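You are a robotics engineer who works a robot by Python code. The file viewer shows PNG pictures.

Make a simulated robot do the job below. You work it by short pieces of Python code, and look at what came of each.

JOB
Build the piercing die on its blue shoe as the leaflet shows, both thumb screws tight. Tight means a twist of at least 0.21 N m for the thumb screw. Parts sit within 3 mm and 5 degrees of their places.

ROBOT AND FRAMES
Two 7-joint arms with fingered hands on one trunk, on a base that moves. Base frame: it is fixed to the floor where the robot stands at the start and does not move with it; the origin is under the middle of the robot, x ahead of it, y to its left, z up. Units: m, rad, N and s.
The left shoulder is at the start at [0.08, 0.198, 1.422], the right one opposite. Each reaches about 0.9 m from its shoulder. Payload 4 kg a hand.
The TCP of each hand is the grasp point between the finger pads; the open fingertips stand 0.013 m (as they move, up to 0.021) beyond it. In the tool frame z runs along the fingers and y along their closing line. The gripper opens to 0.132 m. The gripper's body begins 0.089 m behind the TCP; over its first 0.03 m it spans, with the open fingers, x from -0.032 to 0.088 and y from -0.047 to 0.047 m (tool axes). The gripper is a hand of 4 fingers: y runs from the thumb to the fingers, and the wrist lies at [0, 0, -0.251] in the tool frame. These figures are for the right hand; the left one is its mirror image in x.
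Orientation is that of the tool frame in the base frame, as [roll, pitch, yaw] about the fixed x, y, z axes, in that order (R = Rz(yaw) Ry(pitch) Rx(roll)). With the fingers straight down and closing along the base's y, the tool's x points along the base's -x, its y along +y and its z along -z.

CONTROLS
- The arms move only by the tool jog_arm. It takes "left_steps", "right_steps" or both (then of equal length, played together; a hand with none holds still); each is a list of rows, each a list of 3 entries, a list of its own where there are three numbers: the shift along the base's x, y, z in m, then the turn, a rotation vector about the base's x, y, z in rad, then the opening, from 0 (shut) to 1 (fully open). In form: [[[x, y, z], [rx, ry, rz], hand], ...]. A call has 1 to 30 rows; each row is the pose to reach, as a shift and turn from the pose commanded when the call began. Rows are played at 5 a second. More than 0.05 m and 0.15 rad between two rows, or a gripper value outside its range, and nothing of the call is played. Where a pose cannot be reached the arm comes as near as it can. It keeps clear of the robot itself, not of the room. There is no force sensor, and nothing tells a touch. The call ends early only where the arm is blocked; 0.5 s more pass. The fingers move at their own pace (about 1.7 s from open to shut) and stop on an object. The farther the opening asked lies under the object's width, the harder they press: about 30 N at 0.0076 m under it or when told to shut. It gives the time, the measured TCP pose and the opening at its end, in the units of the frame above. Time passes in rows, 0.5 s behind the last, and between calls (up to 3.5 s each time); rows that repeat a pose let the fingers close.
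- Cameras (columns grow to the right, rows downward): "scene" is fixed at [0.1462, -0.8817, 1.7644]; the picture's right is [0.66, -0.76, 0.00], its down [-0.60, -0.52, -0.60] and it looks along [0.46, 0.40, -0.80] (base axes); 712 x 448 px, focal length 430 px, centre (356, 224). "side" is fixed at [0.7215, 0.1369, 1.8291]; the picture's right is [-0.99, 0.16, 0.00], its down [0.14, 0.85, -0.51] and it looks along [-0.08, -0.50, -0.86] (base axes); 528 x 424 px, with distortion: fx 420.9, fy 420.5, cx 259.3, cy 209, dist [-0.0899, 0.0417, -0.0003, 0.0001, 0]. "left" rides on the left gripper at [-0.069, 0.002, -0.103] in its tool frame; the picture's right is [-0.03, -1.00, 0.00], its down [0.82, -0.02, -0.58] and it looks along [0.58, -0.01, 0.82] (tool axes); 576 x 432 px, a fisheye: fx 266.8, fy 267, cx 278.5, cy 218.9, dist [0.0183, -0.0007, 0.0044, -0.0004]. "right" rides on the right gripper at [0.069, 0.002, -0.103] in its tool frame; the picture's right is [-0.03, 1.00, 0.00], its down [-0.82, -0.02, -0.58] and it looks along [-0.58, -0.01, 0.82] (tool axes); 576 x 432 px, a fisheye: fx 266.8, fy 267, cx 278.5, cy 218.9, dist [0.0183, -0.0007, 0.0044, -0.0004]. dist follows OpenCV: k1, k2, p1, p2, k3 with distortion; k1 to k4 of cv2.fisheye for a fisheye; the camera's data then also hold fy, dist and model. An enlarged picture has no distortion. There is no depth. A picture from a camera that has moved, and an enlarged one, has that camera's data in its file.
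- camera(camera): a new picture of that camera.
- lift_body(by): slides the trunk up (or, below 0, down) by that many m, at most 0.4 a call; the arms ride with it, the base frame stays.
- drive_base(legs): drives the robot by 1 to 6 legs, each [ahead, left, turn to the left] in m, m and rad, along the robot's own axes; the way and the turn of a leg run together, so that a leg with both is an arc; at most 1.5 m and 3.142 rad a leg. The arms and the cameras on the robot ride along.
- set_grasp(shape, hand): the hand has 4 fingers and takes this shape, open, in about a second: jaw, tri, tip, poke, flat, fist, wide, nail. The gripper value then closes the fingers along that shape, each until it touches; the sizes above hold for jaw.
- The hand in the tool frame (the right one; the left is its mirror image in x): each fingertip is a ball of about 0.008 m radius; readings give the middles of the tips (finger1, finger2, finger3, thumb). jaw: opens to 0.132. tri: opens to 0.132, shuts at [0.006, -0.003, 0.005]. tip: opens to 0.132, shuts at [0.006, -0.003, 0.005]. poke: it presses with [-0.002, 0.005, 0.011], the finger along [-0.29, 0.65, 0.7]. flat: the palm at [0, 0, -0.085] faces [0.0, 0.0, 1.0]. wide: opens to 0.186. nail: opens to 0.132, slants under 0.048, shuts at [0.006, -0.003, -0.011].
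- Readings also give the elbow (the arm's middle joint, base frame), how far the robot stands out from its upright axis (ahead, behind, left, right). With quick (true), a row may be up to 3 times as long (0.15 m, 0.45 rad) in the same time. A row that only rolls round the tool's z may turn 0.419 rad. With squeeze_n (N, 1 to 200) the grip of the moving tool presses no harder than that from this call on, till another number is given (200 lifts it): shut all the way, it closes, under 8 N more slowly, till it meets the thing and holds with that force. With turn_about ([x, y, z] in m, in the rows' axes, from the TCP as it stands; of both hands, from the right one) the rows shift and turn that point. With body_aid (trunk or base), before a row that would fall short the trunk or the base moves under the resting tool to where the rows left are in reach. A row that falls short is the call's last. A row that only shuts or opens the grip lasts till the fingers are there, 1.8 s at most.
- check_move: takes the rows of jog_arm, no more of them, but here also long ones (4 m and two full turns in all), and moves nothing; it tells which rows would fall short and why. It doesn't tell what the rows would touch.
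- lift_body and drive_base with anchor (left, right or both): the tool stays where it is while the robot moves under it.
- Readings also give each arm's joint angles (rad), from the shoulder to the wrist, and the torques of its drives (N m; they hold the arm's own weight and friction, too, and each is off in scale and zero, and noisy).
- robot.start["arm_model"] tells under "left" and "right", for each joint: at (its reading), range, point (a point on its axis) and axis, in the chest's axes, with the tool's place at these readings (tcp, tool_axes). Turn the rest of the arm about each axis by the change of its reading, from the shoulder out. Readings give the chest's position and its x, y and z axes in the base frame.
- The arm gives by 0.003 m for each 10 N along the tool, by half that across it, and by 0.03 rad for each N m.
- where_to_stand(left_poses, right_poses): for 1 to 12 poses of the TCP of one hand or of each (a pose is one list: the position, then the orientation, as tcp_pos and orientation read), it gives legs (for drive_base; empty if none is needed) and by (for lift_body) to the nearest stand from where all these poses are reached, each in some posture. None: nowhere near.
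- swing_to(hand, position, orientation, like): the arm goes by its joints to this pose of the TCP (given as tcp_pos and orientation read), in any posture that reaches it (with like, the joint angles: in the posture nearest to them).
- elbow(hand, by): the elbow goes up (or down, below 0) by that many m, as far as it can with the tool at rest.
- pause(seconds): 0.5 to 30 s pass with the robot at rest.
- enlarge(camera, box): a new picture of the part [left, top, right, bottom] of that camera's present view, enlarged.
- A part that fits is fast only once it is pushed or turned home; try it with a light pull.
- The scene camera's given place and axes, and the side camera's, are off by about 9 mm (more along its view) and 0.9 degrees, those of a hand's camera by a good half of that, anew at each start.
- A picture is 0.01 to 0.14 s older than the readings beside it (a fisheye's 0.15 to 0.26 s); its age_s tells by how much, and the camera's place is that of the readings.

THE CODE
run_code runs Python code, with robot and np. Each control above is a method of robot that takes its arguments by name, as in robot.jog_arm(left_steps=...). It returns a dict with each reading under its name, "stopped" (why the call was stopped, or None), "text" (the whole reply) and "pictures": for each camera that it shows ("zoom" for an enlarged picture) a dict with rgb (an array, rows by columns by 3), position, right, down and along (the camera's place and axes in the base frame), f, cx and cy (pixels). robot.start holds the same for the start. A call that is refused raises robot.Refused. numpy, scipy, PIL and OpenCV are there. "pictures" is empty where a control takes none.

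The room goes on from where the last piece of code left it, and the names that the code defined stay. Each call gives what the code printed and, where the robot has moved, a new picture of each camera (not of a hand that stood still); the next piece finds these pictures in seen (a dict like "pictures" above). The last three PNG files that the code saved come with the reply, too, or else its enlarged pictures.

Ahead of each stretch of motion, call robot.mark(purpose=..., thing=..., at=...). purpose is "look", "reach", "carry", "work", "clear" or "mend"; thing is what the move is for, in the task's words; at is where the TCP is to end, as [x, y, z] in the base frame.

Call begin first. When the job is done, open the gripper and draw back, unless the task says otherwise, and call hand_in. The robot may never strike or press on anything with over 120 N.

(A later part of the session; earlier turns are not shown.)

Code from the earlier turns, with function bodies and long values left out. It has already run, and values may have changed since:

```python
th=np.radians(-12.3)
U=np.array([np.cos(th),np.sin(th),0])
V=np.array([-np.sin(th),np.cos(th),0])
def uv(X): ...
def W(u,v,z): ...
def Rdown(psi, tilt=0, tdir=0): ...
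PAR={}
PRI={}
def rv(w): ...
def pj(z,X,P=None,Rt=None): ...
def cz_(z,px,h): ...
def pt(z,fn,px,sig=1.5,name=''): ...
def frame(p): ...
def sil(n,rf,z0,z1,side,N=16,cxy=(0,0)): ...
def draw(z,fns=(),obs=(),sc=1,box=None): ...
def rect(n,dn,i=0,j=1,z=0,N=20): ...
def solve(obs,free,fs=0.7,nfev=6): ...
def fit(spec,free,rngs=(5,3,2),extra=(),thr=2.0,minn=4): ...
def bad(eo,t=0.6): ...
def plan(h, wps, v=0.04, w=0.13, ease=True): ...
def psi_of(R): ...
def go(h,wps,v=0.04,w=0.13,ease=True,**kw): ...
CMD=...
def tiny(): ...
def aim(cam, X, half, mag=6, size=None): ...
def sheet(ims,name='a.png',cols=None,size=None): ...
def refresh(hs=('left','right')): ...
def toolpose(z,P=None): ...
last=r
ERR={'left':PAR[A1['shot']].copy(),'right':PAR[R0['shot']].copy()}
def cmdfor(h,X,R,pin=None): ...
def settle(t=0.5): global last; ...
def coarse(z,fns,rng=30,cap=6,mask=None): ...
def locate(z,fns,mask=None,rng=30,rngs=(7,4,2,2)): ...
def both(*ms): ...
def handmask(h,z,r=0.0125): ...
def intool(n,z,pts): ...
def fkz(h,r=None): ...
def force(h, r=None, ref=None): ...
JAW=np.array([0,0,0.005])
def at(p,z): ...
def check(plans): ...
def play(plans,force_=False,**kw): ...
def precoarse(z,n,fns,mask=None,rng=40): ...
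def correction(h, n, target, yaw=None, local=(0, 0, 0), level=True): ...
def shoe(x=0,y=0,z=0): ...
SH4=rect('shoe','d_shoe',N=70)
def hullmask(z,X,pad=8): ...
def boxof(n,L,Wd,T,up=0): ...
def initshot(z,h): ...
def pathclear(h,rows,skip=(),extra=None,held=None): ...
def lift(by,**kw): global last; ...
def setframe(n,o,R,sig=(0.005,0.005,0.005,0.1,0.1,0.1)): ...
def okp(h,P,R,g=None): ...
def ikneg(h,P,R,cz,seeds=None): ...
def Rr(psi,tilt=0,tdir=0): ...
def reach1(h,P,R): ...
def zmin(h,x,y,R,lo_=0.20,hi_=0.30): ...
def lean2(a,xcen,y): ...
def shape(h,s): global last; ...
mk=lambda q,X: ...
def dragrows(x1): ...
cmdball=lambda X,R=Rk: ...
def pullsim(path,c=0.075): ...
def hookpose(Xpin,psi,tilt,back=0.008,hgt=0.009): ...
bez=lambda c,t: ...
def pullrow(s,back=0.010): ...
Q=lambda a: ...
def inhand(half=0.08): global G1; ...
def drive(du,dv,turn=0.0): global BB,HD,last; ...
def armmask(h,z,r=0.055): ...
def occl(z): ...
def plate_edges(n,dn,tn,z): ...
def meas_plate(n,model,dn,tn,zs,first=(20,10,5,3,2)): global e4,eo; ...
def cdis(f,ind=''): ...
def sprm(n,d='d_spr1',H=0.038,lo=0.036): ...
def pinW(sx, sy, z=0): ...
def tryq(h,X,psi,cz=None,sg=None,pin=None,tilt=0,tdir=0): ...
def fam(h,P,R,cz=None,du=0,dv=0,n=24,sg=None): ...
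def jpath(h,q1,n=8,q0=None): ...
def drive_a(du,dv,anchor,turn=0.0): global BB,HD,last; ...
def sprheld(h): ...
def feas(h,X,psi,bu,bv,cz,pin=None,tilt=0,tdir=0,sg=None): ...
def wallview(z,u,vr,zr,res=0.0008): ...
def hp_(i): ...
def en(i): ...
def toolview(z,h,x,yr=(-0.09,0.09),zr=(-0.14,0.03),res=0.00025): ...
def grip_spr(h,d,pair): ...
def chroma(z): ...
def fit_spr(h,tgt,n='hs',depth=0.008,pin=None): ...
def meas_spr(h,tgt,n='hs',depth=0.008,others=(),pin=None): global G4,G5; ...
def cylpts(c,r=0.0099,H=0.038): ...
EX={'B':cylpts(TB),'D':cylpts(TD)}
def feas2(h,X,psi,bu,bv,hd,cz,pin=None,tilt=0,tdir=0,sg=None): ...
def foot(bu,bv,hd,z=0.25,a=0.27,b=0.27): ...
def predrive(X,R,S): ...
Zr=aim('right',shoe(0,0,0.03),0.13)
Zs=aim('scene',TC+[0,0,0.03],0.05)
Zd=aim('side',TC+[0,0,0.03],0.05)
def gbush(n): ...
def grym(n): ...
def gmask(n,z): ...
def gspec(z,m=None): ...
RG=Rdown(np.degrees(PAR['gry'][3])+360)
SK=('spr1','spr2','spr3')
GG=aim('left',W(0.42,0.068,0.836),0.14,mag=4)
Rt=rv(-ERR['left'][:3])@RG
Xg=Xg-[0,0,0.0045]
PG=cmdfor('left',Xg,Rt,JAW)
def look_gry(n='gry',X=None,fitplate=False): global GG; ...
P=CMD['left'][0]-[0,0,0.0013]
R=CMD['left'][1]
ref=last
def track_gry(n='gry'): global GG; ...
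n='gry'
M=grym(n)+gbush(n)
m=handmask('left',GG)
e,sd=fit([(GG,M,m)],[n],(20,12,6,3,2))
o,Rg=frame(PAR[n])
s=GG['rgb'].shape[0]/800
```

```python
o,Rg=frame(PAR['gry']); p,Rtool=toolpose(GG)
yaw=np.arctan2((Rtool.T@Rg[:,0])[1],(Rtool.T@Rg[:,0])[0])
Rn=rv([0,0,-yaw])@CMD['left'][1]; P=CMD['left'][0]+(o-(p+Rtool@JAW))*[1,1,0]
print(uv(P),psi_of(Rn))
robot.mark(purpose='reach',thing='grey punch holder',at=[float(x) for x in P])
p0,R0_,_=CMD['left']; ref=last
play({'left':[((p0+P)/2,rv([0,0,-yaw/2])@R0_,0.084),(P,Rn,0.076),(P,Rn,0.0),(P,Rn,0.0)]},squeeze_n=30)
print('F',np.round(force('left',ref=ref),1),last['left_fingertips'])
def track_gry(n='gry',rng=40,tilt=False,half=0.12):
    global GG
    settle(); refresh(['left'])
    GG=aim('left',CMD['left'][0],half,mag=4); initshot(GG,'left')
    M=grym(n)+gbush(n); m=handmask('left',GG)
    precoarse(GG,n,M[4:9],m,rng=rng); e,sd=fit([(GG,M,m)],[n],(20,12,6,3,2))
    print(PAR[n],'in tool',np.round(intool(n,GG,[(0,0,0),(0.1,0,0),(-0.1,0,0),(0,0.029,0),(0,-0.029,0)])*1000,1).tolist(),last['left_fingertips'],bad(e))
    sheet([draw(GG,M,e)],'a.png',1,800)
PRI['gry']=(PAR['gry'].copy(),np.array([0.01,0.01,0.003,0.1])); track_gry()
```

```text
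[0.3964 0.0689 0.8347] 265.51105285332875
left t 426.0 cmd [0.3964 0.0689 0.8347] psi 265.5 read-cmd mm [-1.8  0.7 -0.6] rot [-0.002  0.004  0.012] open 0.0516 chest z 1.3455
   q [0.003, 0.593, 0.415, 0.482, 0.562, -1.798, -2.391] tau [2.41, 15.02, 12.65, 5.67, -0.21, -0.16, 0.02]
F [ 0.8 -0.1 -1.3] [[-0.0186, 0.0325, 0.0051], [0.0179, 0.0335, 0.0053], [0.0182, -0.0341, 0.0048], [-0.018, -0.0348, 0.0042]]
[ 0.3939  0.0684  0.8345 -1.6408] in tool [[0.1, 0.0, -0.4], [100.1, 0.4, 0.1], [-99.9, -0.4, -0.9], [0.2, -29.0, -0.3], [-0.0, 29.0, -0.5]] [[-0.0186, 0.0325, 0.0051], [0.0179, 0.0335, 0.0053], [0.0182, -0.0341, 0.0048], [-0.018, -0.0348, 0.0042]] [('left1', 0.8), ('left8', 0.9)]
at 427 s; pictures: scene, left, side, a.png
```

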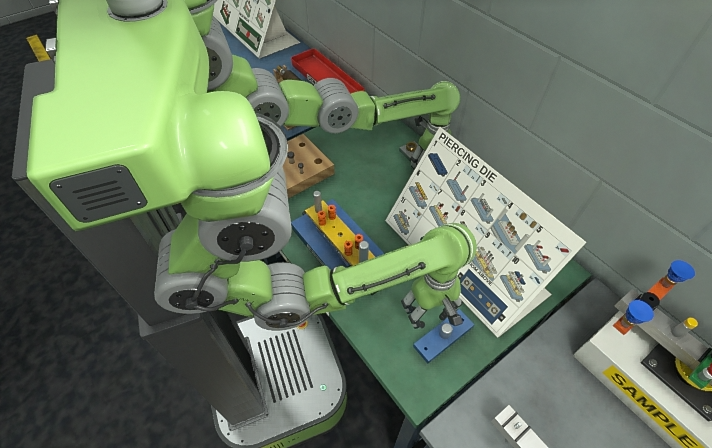

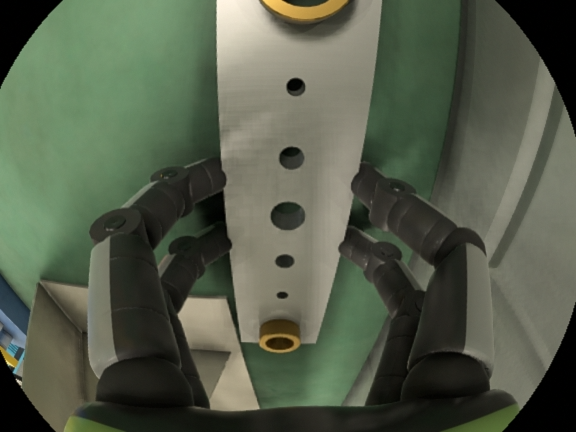

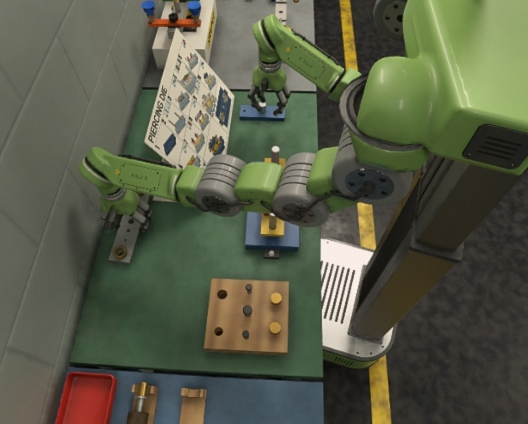

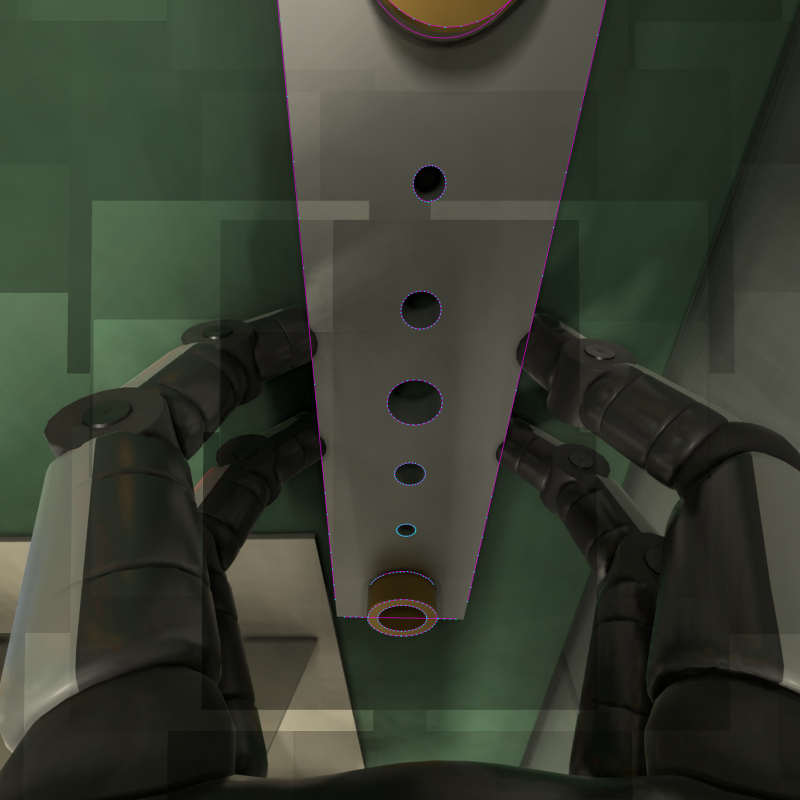

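```python
P=CMD['left'][0]; ref=last; REFG=last
robot.mark(purpose='carry',thing='grey punch holder',at=[float(x) for x in shoe(0,0,0.125)])
go('left',[(P+[0,0,0.008],None,None,0.003),(P+[0,0,0.018]+0.004*V,None,None,0.005)],ease=False)
print('F',np.round(force('left',ref=ref),1),last['left_fingertips'])
def held_gry(n='hg',init=None,half=0.12,show=True):
    # plate in the tool frame, from the hand's own camera
    global GG,HGT
    settle(); refresh(['left'])
    GG=aim('left',CMD['left'][0],half,mag=4); initshot(GG,'left')
    p,R=toolpose(GG); setframe(n,p+R@HGT[0],R@HGT[1],[0.004]*3+[0.05]*3)
    M=grym(n)+gbush(n); m=handmask('left',GG)
    precoarse(GG,n,M[4:9],m,rng=25); e,sd=fit([(GG,M,m)],[n],(14,8,4,2))
    o,Rn=frame(PAR[n]); HGT=(R.T@(o-p),R.T@Rn)
    print('in tool',np.round(intool(n,GG,[(0,0,0),(0.1,0,0),(-0.1,0,0),(0,0.029,0),(0,-0.029,0)])*1000,1).tolist(),bad(e))
    if show: sheet([draw(GG,M,e)],'a.png',1,700)
    return e
p,R=toolpose(GG); o,Rn=frame(PAR['gry']); HGT=(R.T@(o-p),R.T@Rn)
e=held_gry()
```

```text
left t 428.7 cmd [0.3964 0.0729 0.8527] psi 265.5 read-cmd mm [-2.   1.1 -1.3] rot [0.    0.003 0.014] open 0.0515 chest z 1.3458
   q [0.009, 0.548, 0.496, 0.503, 0.599, -1.876, -2.356] tau [2.9, 22.32, 19.76, 10.12, -0.36, 0.12, -0.01]
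F [ -1.2  -1.1 -13.2] [[-0.0186, 0.0325, 0.0051], [0.0179, 0.0335, 0.0053], [0.0182, -0.0341, 0.0048], [-0.018, -0.0348, 0.0042]]
in tool [[0.1, 0.1, 0.2], [100.1, 0.4, 1.4], [-99.9, -0.2, -0.9], [0.2, -28.9, 0.2], [0.0, 29.1, 0.3]] [('left6', 0.6), ('left8', 1.0), ('left9', 1.0)]
at 429 s; pictures: scene, left, side, a.png
```

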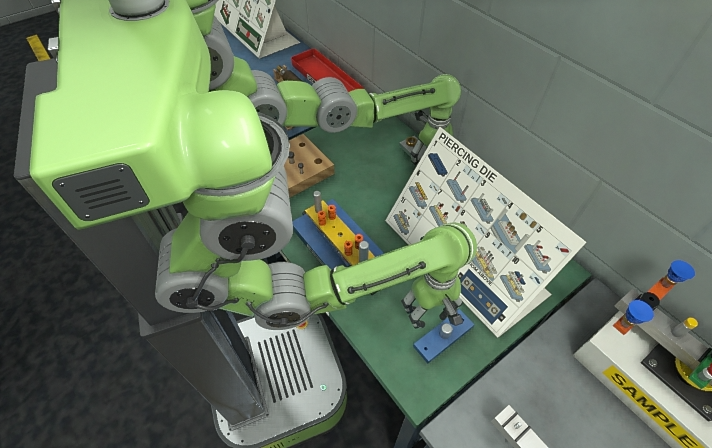

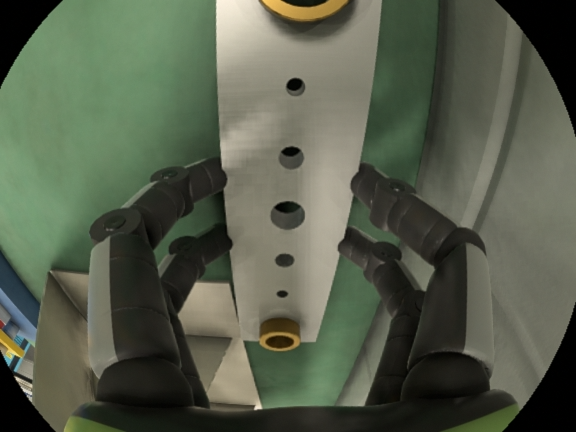

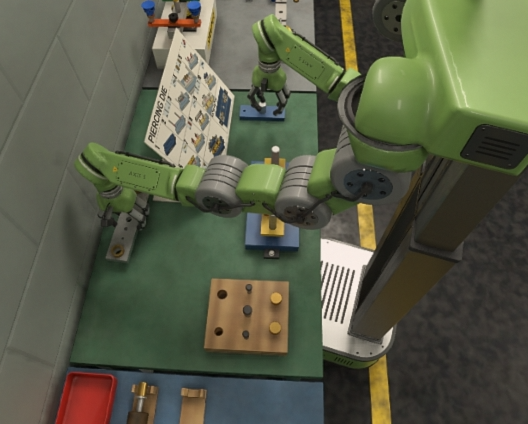

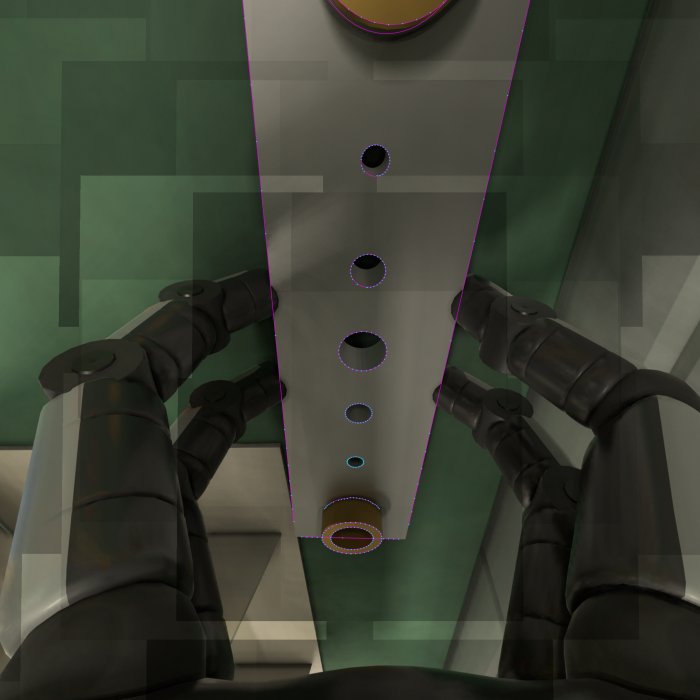

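```python
GS=np.array([[x,y,0.007,0.009] for x in np.linspace(-0.114,0.114,20) for y in(-0.022,0,0.022)]+[[s*0.098,0,-0.004,0.017] for s in(1,-1)])
z0=CMD['left'][0][2]
rl=plan('left',[(W(0.388,0.105,z0+0.003),Rdown(273),None),(W(0.352,0.14,z0+0.006),Rdown(297),None),(W(0.31,0.16,z0+0.01),Rdown(342),None),(W(0.275,0.16,z0+0.018),Rdown(400),None),(W(0.24,0.155,z0+0.035),Rdown(450.4),None)],v=0.02,w=0.125)
pathclear('left',rl,held=GS,skip=SK,extra=EX); ok,t=check({'left':rl}); print(ok,t)
if ok:
    play({'left':rl}); e=held_gry()
```

```text
{'leaf': (17, 0), 'wood': (46, 13), 'wall': (18, 0)} rows 28
False left hand would fall short: row 27 (row 27: joint 6, 7 at its end (1 is at the shoulder); short by 0.003 m and 1.815 rad; another posture of the arm reaches the last pose; with body_aid the robot looks for a place from which the rows are in reach)
at 429 s; pictures: scene, side
```

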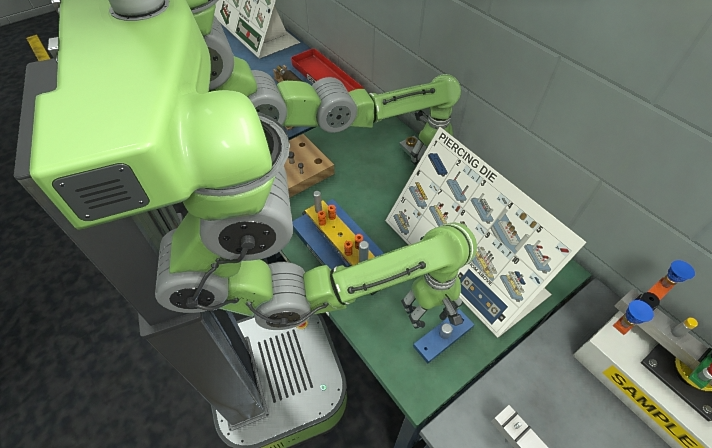

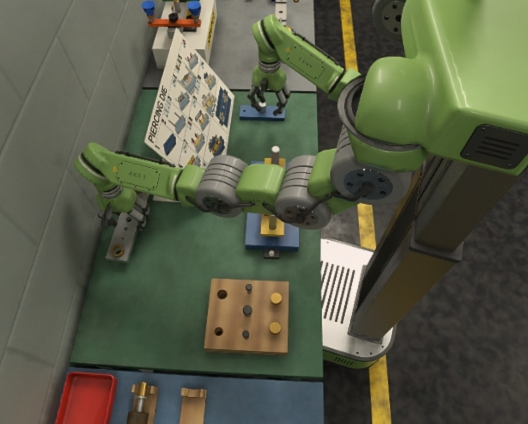

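```python
rl=plan('left',[(W(0.388,0.105,z0+0.003),Rdown(273),None),(W(0.352,0.14,z0+0.006),Rdown(297),None),(W(0.31,0.16,z0+0.01),Rdown(342),None),(W(0.275,0.16,z0+0.018),Rdown(400),None),(W(0.26,0.158,z0+0.03),Rdown(420),None)],v=0.02,w=0.125)
pathclear('left',rl,held=GS,skip=SK,extra=EX)
play({'left':rl}); e=held_gry()
```

```text
{'leaf': (17, 0), 'wood': (46, 13), 'wall': (18, 0)} rows 24
left t 434.6 cmd [0.26   0.158  0.8827] psi 60.0 read-cmd mm [-1.8  1.6 -1. ] rot [0.002 0.003 0.01 ] open 0.0515 chest z 1.3417
   q [0.127, -0.401, 1.461, 0.623, 0.703, -2.079, 0.323] tau [2.51, 11.93, 20.14, 10.72, -0.24, 0.11, -0.04]
in tool [[0.1, 0.1, 0.7], [100.1, 0.3, 1.7], [-99.9, -0.1, -0.3], [0.2, -28.9, 0.6], [0.0, 29.1, 0.7]] [('left6', 0.7), ('left8', 0.9), ('left9', 0.9), ('left14', 1.3)]
at 435 s; pictures: scene, left, side, a.png
```

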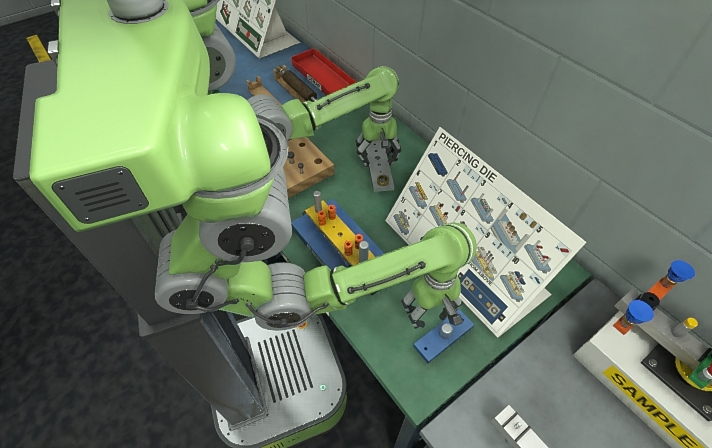

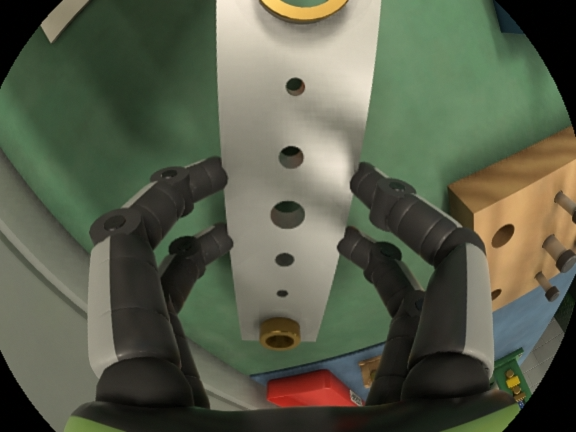

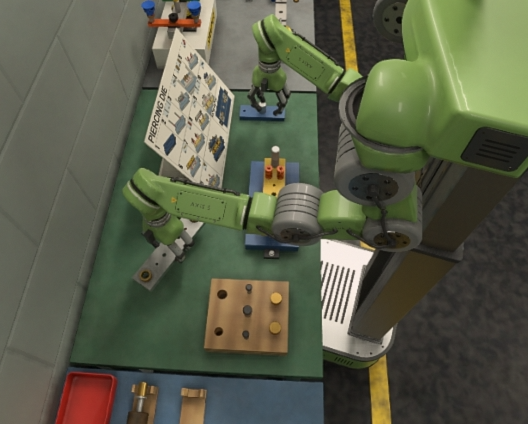

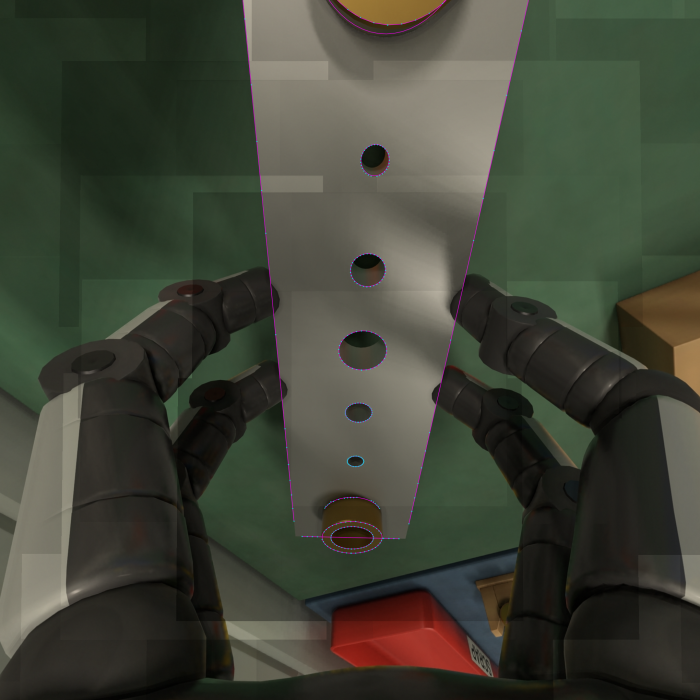

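```python
lift(0.08)
ysh=PAR['shoe'][3]
ERR['left']=np.array([0.001,0.002,0.011,-0.0025,0,-0.001])
def want_plate(ztop):
    Rw=rv([0,0,ysh+th]); Rt=Rw@HGT[1].T; pt_=shoe(0,0,0); pt_=at(pt_,ztop)-Rt@HGT[0]
    return pt_-ERR['left'][3:],rv(-ERR['left'][:3])@Rt
PH,RH=want_plate(0.9565+0.014+0.006); print(uv(PH),psi_of(RH),ysh)
rl=plan('left',[(W(0.17,0.12,0.987),Rdown(438),None),(W(0.06,0.03,0.989),RH,None),(at(PH,0.986),RH,None,0.02),(PH,RH,None,0.008)],v=0.025,w=0.1)
pathclear('left',rl,held=GS,skip=SK,extra=EX)
play({'left':rl})
def shots_gry():
    global GG,Zr,Zs,Zd
    settle(); refresh()
    GG=aim('left',CMD['left'][0]-[0,0,0.01]-0.03*V,0.16,mag=4); initshot(GG,'left')
    Zr=aim('right',shoe(0,0,0.09),0.14); initshot(Zr,'right')
    Zs=aim('scene',shoe(0,0,0.09),0.15); Zd=aim('side',shoe(0,0,0.09),0.15)
shots_gry()
p,R=toolpose(GG); setframe('hg',p+R@HGT[0],R@HGT[1],[0.004]*3+[0.05]*3); M=grym('hg')+gbush('hg')
sheet([draw(z,M+SH4) for z in(GG,Zr,Zs,Zd)],'a.png',2,900)
```

```text
[] None
left t 436.7 cmd [0.26   0.158  0.9627] psi 60.0 read-cmd mm [-1.5  3.5 -0.9] rot [0.005 0.002 0.008] open 0.0515 chest z 1.4211
   q [0.129, -0.4, 1.459, 0.627, 0.705, -2.082, 0.323] tau [2.31, 12.14, 20.21, 10.37, -0.15, -0.04, 0.04]
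right t 436.7 cmd [ 0.0357 -0.303   0.99  ] psi 254.4 read-cmd mm [-2.2 -1.2 -0.2] rot [-0.001  0.005 -0.002] open 0.035 chest z 1.4211
   q [0.19, -0.686, 1.229, 1.393, 2.142, 2.517, -1.171] tau [-1.47, 5.89, 13.32, 4.67, 0.01, 0.25, 0.09]
[ 0.0078 -0.0048  0.9782] 89.92352921092039 1.5782321373887571
{'leaf': (39, 1), 'pA': (3, 14), 'pB': (4, 14), 'B': (38, 14), 'D': (37, 14), 'A': (38, 14), 'C': (37, 14)} rows 15
left t 440.1 cmd [ 0.0078 -0.0048  0.9782] psi 89.9 read-cmd mm [-1.1  1.9 -0.6] rot [0.002 0.001 0.005] open 0.0515 chest z 1.4194
   q [-0.71, -1.157, 1.649, 1.223, 0.726, -2.133, 1.71] tau [2.02, 3.34, 17.2, 10.95, -0.24, 0.09, 0.06]
at 441 s; pictures: scene, right, left, side, a.png
```

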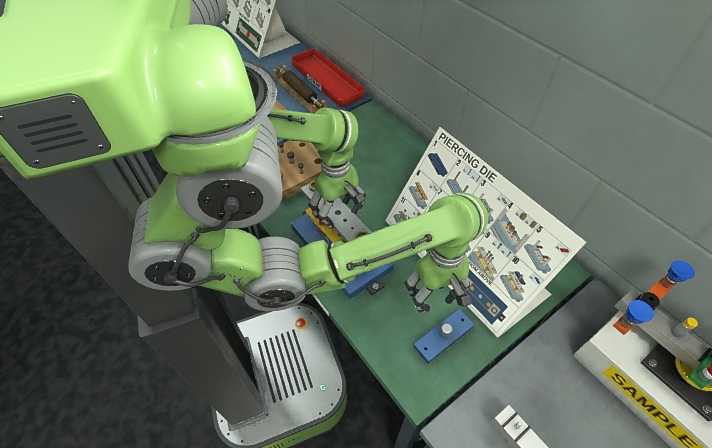

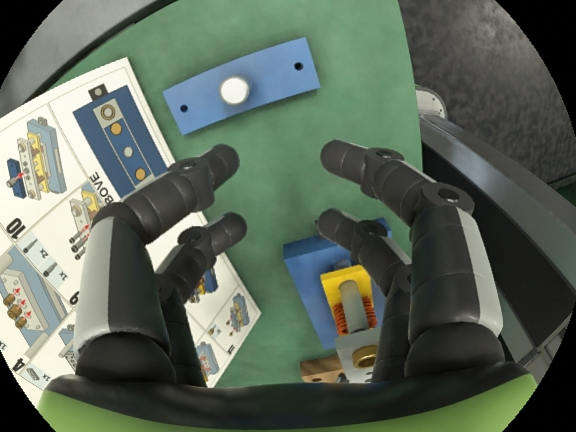

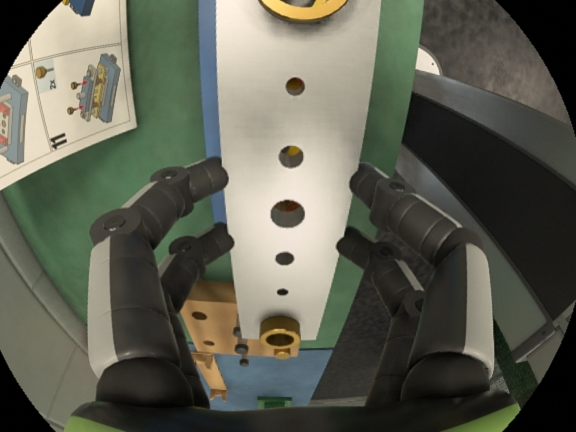

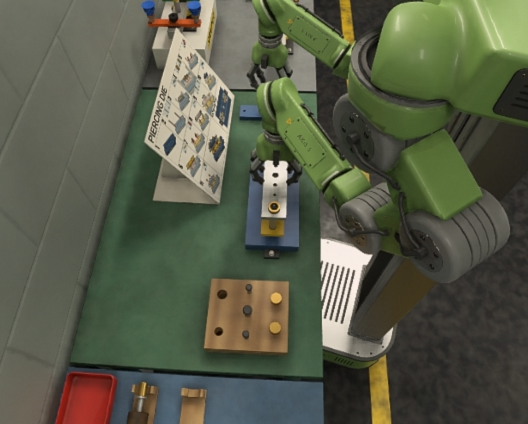

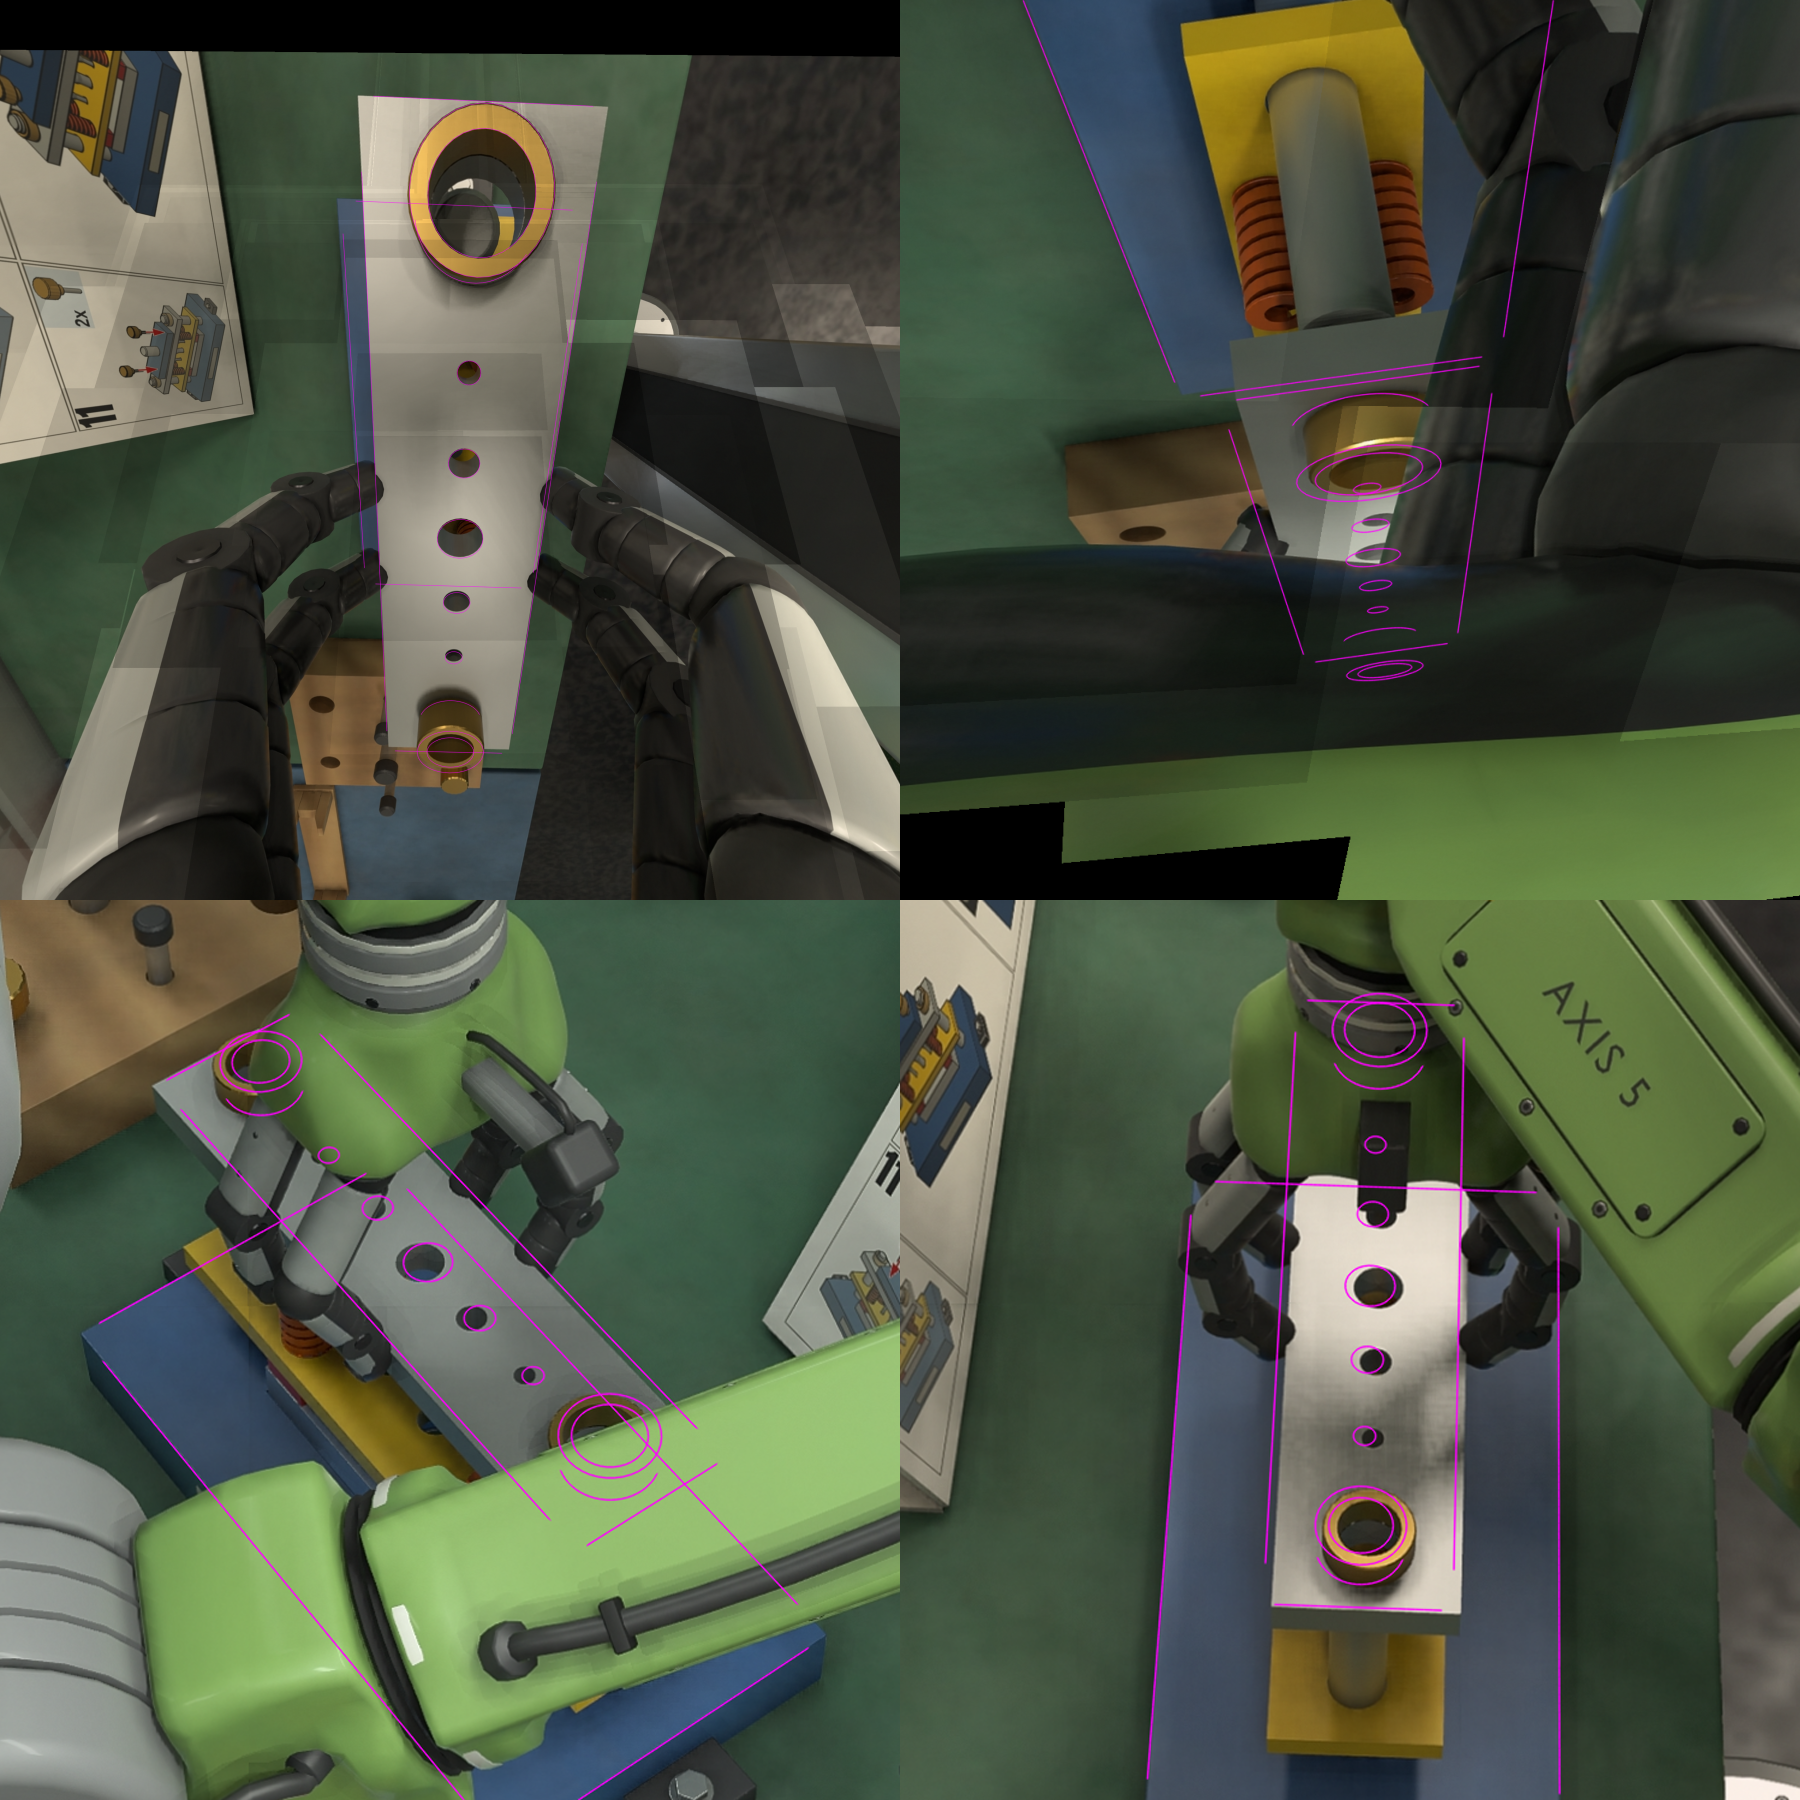

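```python
def pill(n):
    r=lambda P:P['d_'+n][0]
    return [sil(n,r,-0.06,-0.004,1),sil(n,r,-0.06,-0.004,-1)]
def fit_gry(first=(14,8,4,2,2),show=True,pre=True):
    global HGT
    n='hg'; M=grym(n)+gbush(n)
    hull=lambda z:hullmask(z,boxof(n,0.245,0.062,0.015,0.001),6)
    yh=lambda z:hullmask(z,boxof('yelS',0.245,0.062,0.011,0.001),4)
    if pre:
        locate(Zr,SH4+rect('yelS','d_yel')+pill('pA'),both(handmask('right',Zr),hull(Zr)),rng=30)
        precoarse(Zd,n,M[4:9],occl(Zd),rng=25)
        d,X=coarse(GG,M[4:9],40,mask=handmask('left',GG)); Xm=X.mean(0); solve([pt(GG,lambda P,c:Xm,pj(GG,Xm)+d,0.5)],[GG['shot']])
    PRI[GG['shot']]=(PAR[GG['shot']].copy(),np.array([0.01]*3+[0.004]*3)); PRI[n]=(PAR[n].copy(),np.array([0.004]*3+[0.05]*3))
    palm=lambda q,X:q[:,1]<0.6*Zr['rgb'].shape[0]
    spec=[(GG,grym(n),both(handmask('left',GG),gmask(n,GG))),(GG,gbush(n),handmask('left',GG)),(GG,SH4,both(handmask('left',GG),hull(GG))),
          (Zr,SH4,both(handmask('right',Zr),hull(Zr),yh(Zr),palm)),(Zr,rect('yelS','d_yel')+pill('pA'),both(handmask('right',Zr),hull(Zr),palm)),
          (Zr,grym(n)[:4]+plate_edges(n,'d_gry','t_gry',Zr)+gbush(n)[:3],both(handmask('right',Zr),palm))]
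    for z in(Zs,Zd): spec+=[(z,grym(n)+plate_edges(n,'d_gry','t_gry',z),both(occl(z),gmask(n,z))),(z,gbush(n),occl(z))]
    eo,sd=fit(spec,[n,GG['shot'],Zr['shot']],first)
    ERR['left']=PAR[GG['shot']].copy(); ERR['right']=PAR[Zr['shot']].copy()
    p,R=toolpose(GG); o,Rn=frame(PAR[n]); HGT=(R.T@(o-p),R.T@Rn)
    print('sd',np.round(sd[n]*1000,2),'ERR',np.round(ERR['left']*1000,1),'in tool',np.round(HGT[0]*1000,1),bad(eo,0.8))
    print('tilt',PAR[n][4:],'yaw-shoe',round(PAR[n][3]-ysh,4))
    for s,pn in((-1,'pA'),(1,'pB')): print(pn,'hole bottom - pillar top',np.round((uv(o+Rn@[s*0.098,0,-0.014])-PAR[pn][:3])*1000,2))
    if show: sheet([draw(z,M,eo) for z in(GG,Zr,Zs,Zd)],'a.png',2,900)
    return eo
print(PAR['d_pA'],PAR['d_pB'])
eo=fit_gry()
```

```text
[0.0113 0.0094] [0.0093 0.0074]
locate ('right', 436.7) [ 2.1 -1.1 -8.8 -5.7  1.1 -3.1] sd [2.6 1.5 1.2 0.2 0.6 0.7] n 110 med 0.54 coarse [ 1 -2]
sd [0.05 0.05 0.1  0.55 0.99 1.06] ERR [ 5.6 -2.8  7.  -5.   1.5 -0. ] in tool [0.1 0.1 1.4] [('left0', 2.0), ('left2', 1.8), ('left5', 1.9), ('scene4', 0.9)]
tilt [-0.0017 -0.0034] yaw-shoe -0.0036
pA hole bottom - pillar top [-3.04  0.93  6.47]
pB hole bottom - pillar top [-2.34  0.93  6.14]
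at 441 s; pictures: a.png
```

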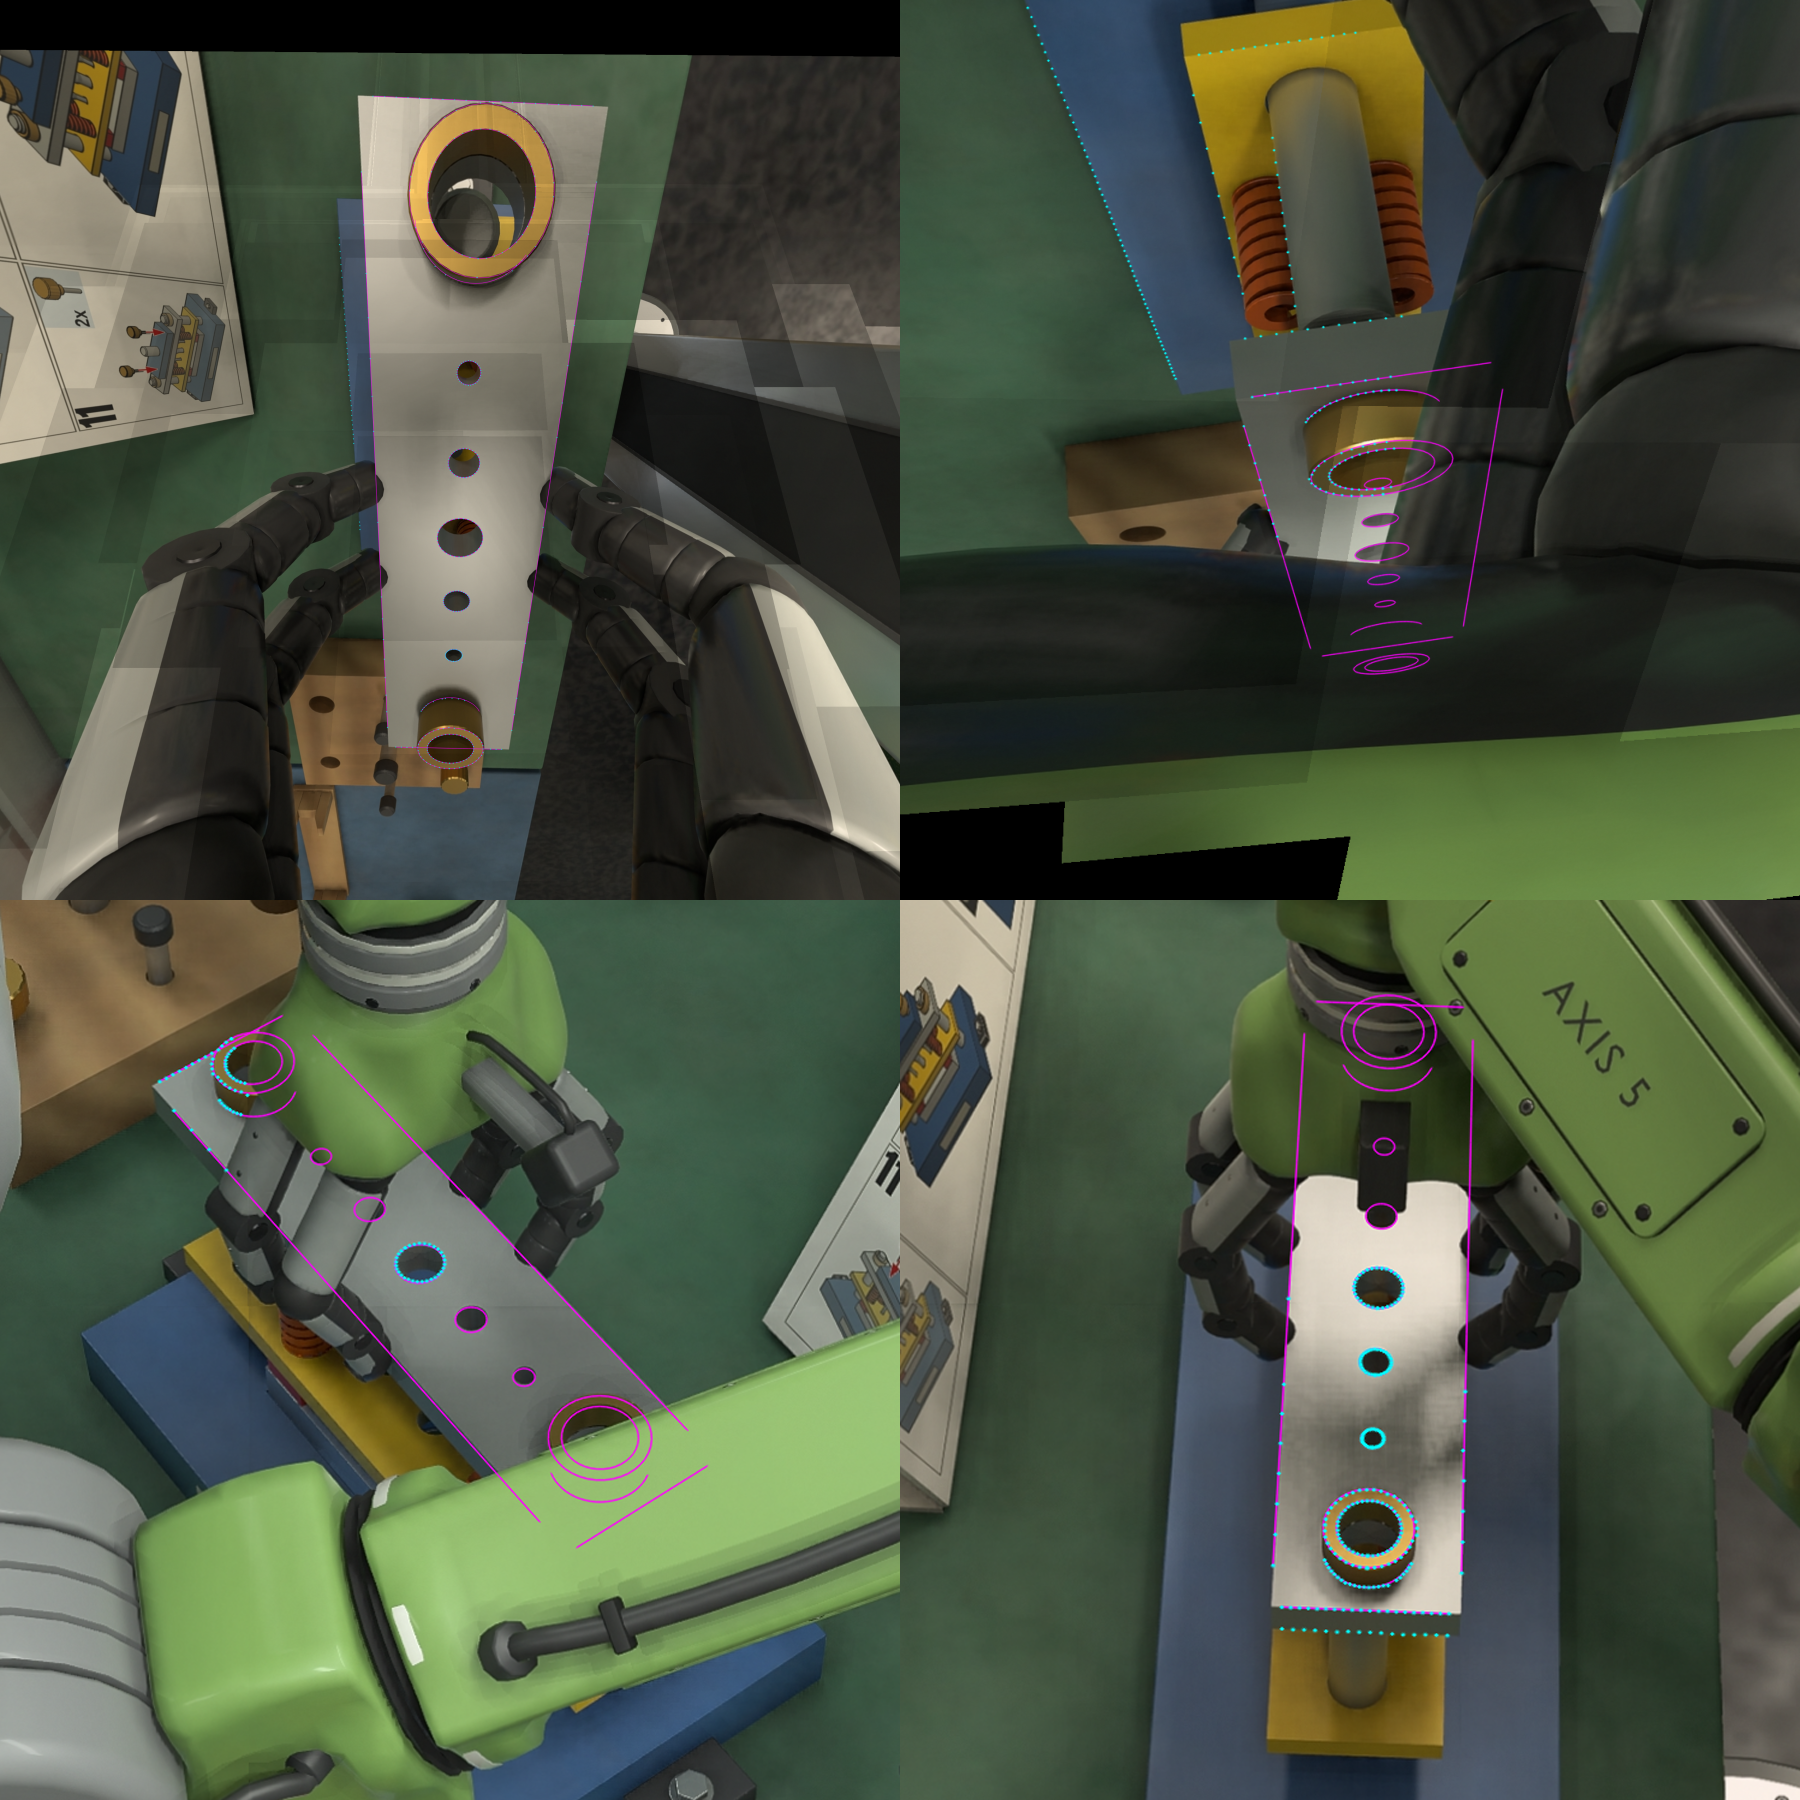

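```python
p1,R1=correction('left','hg',at(shoe(0,0,0),0.9565+0.0025),ysh,(0,0,-0.014),True)
g=CMD['left'][2]; p0=CMD['left'][0]
play({'left':[(at(p1,p0[2]-0.001),R1,g),(p1,R1,g)]})
def reinit_gry():
    p,R=toolpose(GG); setframe('hg',p+R@HGT[0],R@HGT[1],[0.004]*3+[0.05]*3)
shots_gry(); reinit_gry(); eo=fit_gry(show=False); tiny()
```

```text
left t 441.8 cmd [ 0.0105 -0.0057  0.9744] psi 90.1 read-cmd mm [-1.9  2.6 -1.9] rot [0.001 0.001 0.013] open 0.0515 chest z 1.4167
   q [-0.702, -1.131, 1.627, 1.225, 0.735, -2.145, 1.716] tau [2.52, 3.74, 17.33, 10.97, -0.31, 0.15, -0.04]
locate ('right', 436.7) [ 3.6  1.  -6.6 -5.7 -2.2 -0.7] sd [2.6 1.7 1.1 0.2 0.8 0.8] n 115 med 0.35 coarse [1 0]
sd [0.05 0.05 0.09 0.55 0.97 1.05] ERR [ 3.7 -3.6 12.7 -4.2  2.1 -1.6] in tool [0.1 0.  1.4] [('left0', 2.0), ('left2', 1.6), ('left5', 1.8)]
tilt [ 0.001  -0.0026] yaw-shoe 0.0053
pA hole bottom - pillar top [1.13 0.78 0.83]
pB hole bottom - pillar top [0.08 0.76 1.01]
at 442 s; pictures: scene, left, side, t.png
```

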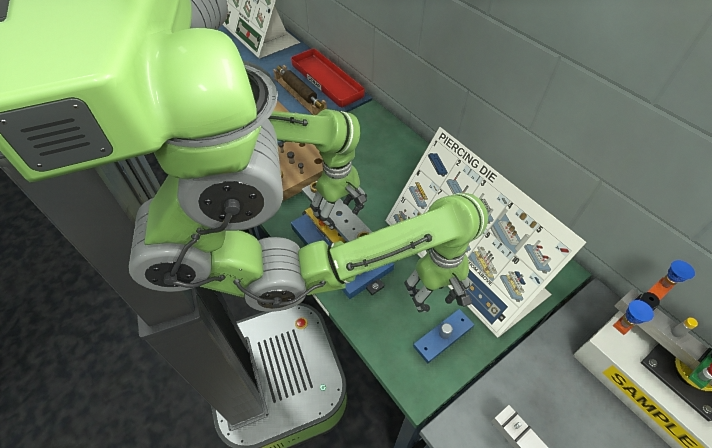

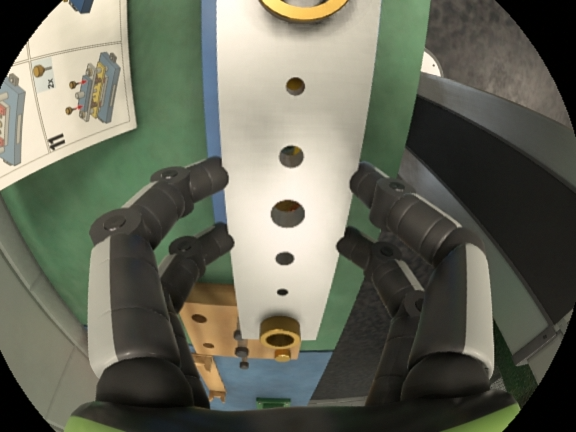

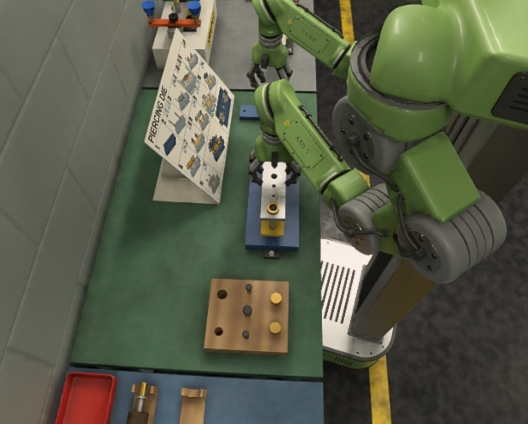

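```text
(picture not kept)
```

```python
p0,R1,g=CMD['left']; ref=last; k0_=fkz('left')
p1=p0-0.0005*U-0.0006*V; R1=rv([0,0,-0.002])@R1
play({'left':[(p1-[0,0,d],R1,g) for d in(0.001,0.0025,0.004,0.006,0.008,0.011)]})
print('fk',np.round((fkz('left')-k0_)*1000,1),'F',np.round(force('left',ref=ref),1))
shots_gry(); reinit_gry(); eo=fit_gry(show=False); tiny()
```

```text
left t 444.0 cmd [ 0.01   -0.0063  0.9634] psi 90.0 read-cmd mm [-2.7  2.3 -2. ] rot [0.001 0.004 0.009] open 0.0515 chest z 1.4167
   q [-0.705, -1.115, 1.6, 1.215, 0.719, -2.115, 1.696] tau [2.27, 4.07, 17.01, 10.43, -0.25, 0.04, 0.04]
fk [ -0.8  -0.9 -10. ] F [ 1.6 -0.2 -1.2]
locate ('right', 436.7) [ 3.1  2.5 -6.6 -6.  -3.3  0.5] sd [0.8 1.9 0.8 0.2 0.7 0.8] n 102 med 0.18 coarse [1 0]
sd [0.05 0.05 0.08 0.53 0.79 1.05] ERR [ 4.8 -1.4  8.6 -4.3  2.5 -1. ] in tool [0.1 0.  1.5] [('left0', 1.9), ('left2', 1.5), ('left5', 1.9)]
tilt [ 0.0022 -0.0006] yaw-shoe -0.0009
pA hole bottom - pillar top [-0.25  0.59 -9.73]
pB hole bottom - pillar top [-0.07  0.59 -9.3 ]
at 444 s; pictures: scene, left, side, t.png
```

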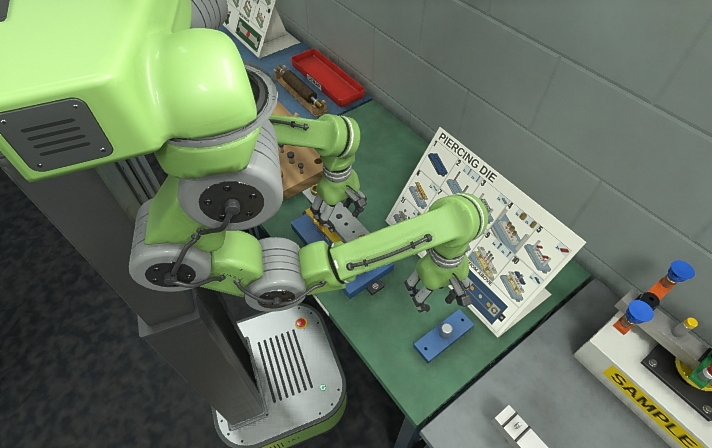

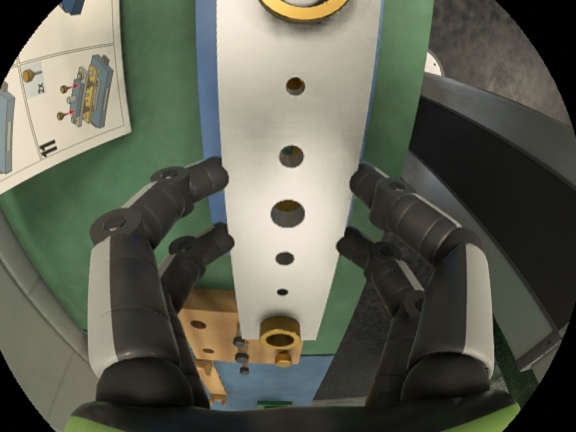

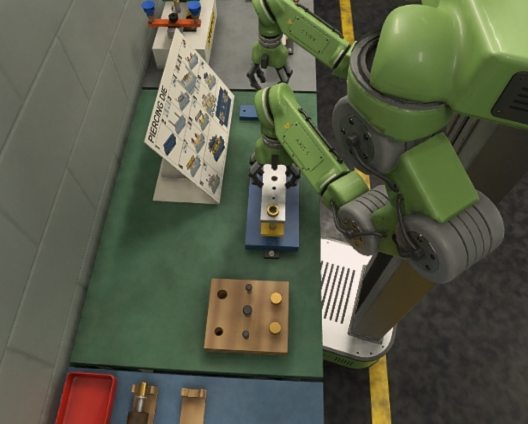

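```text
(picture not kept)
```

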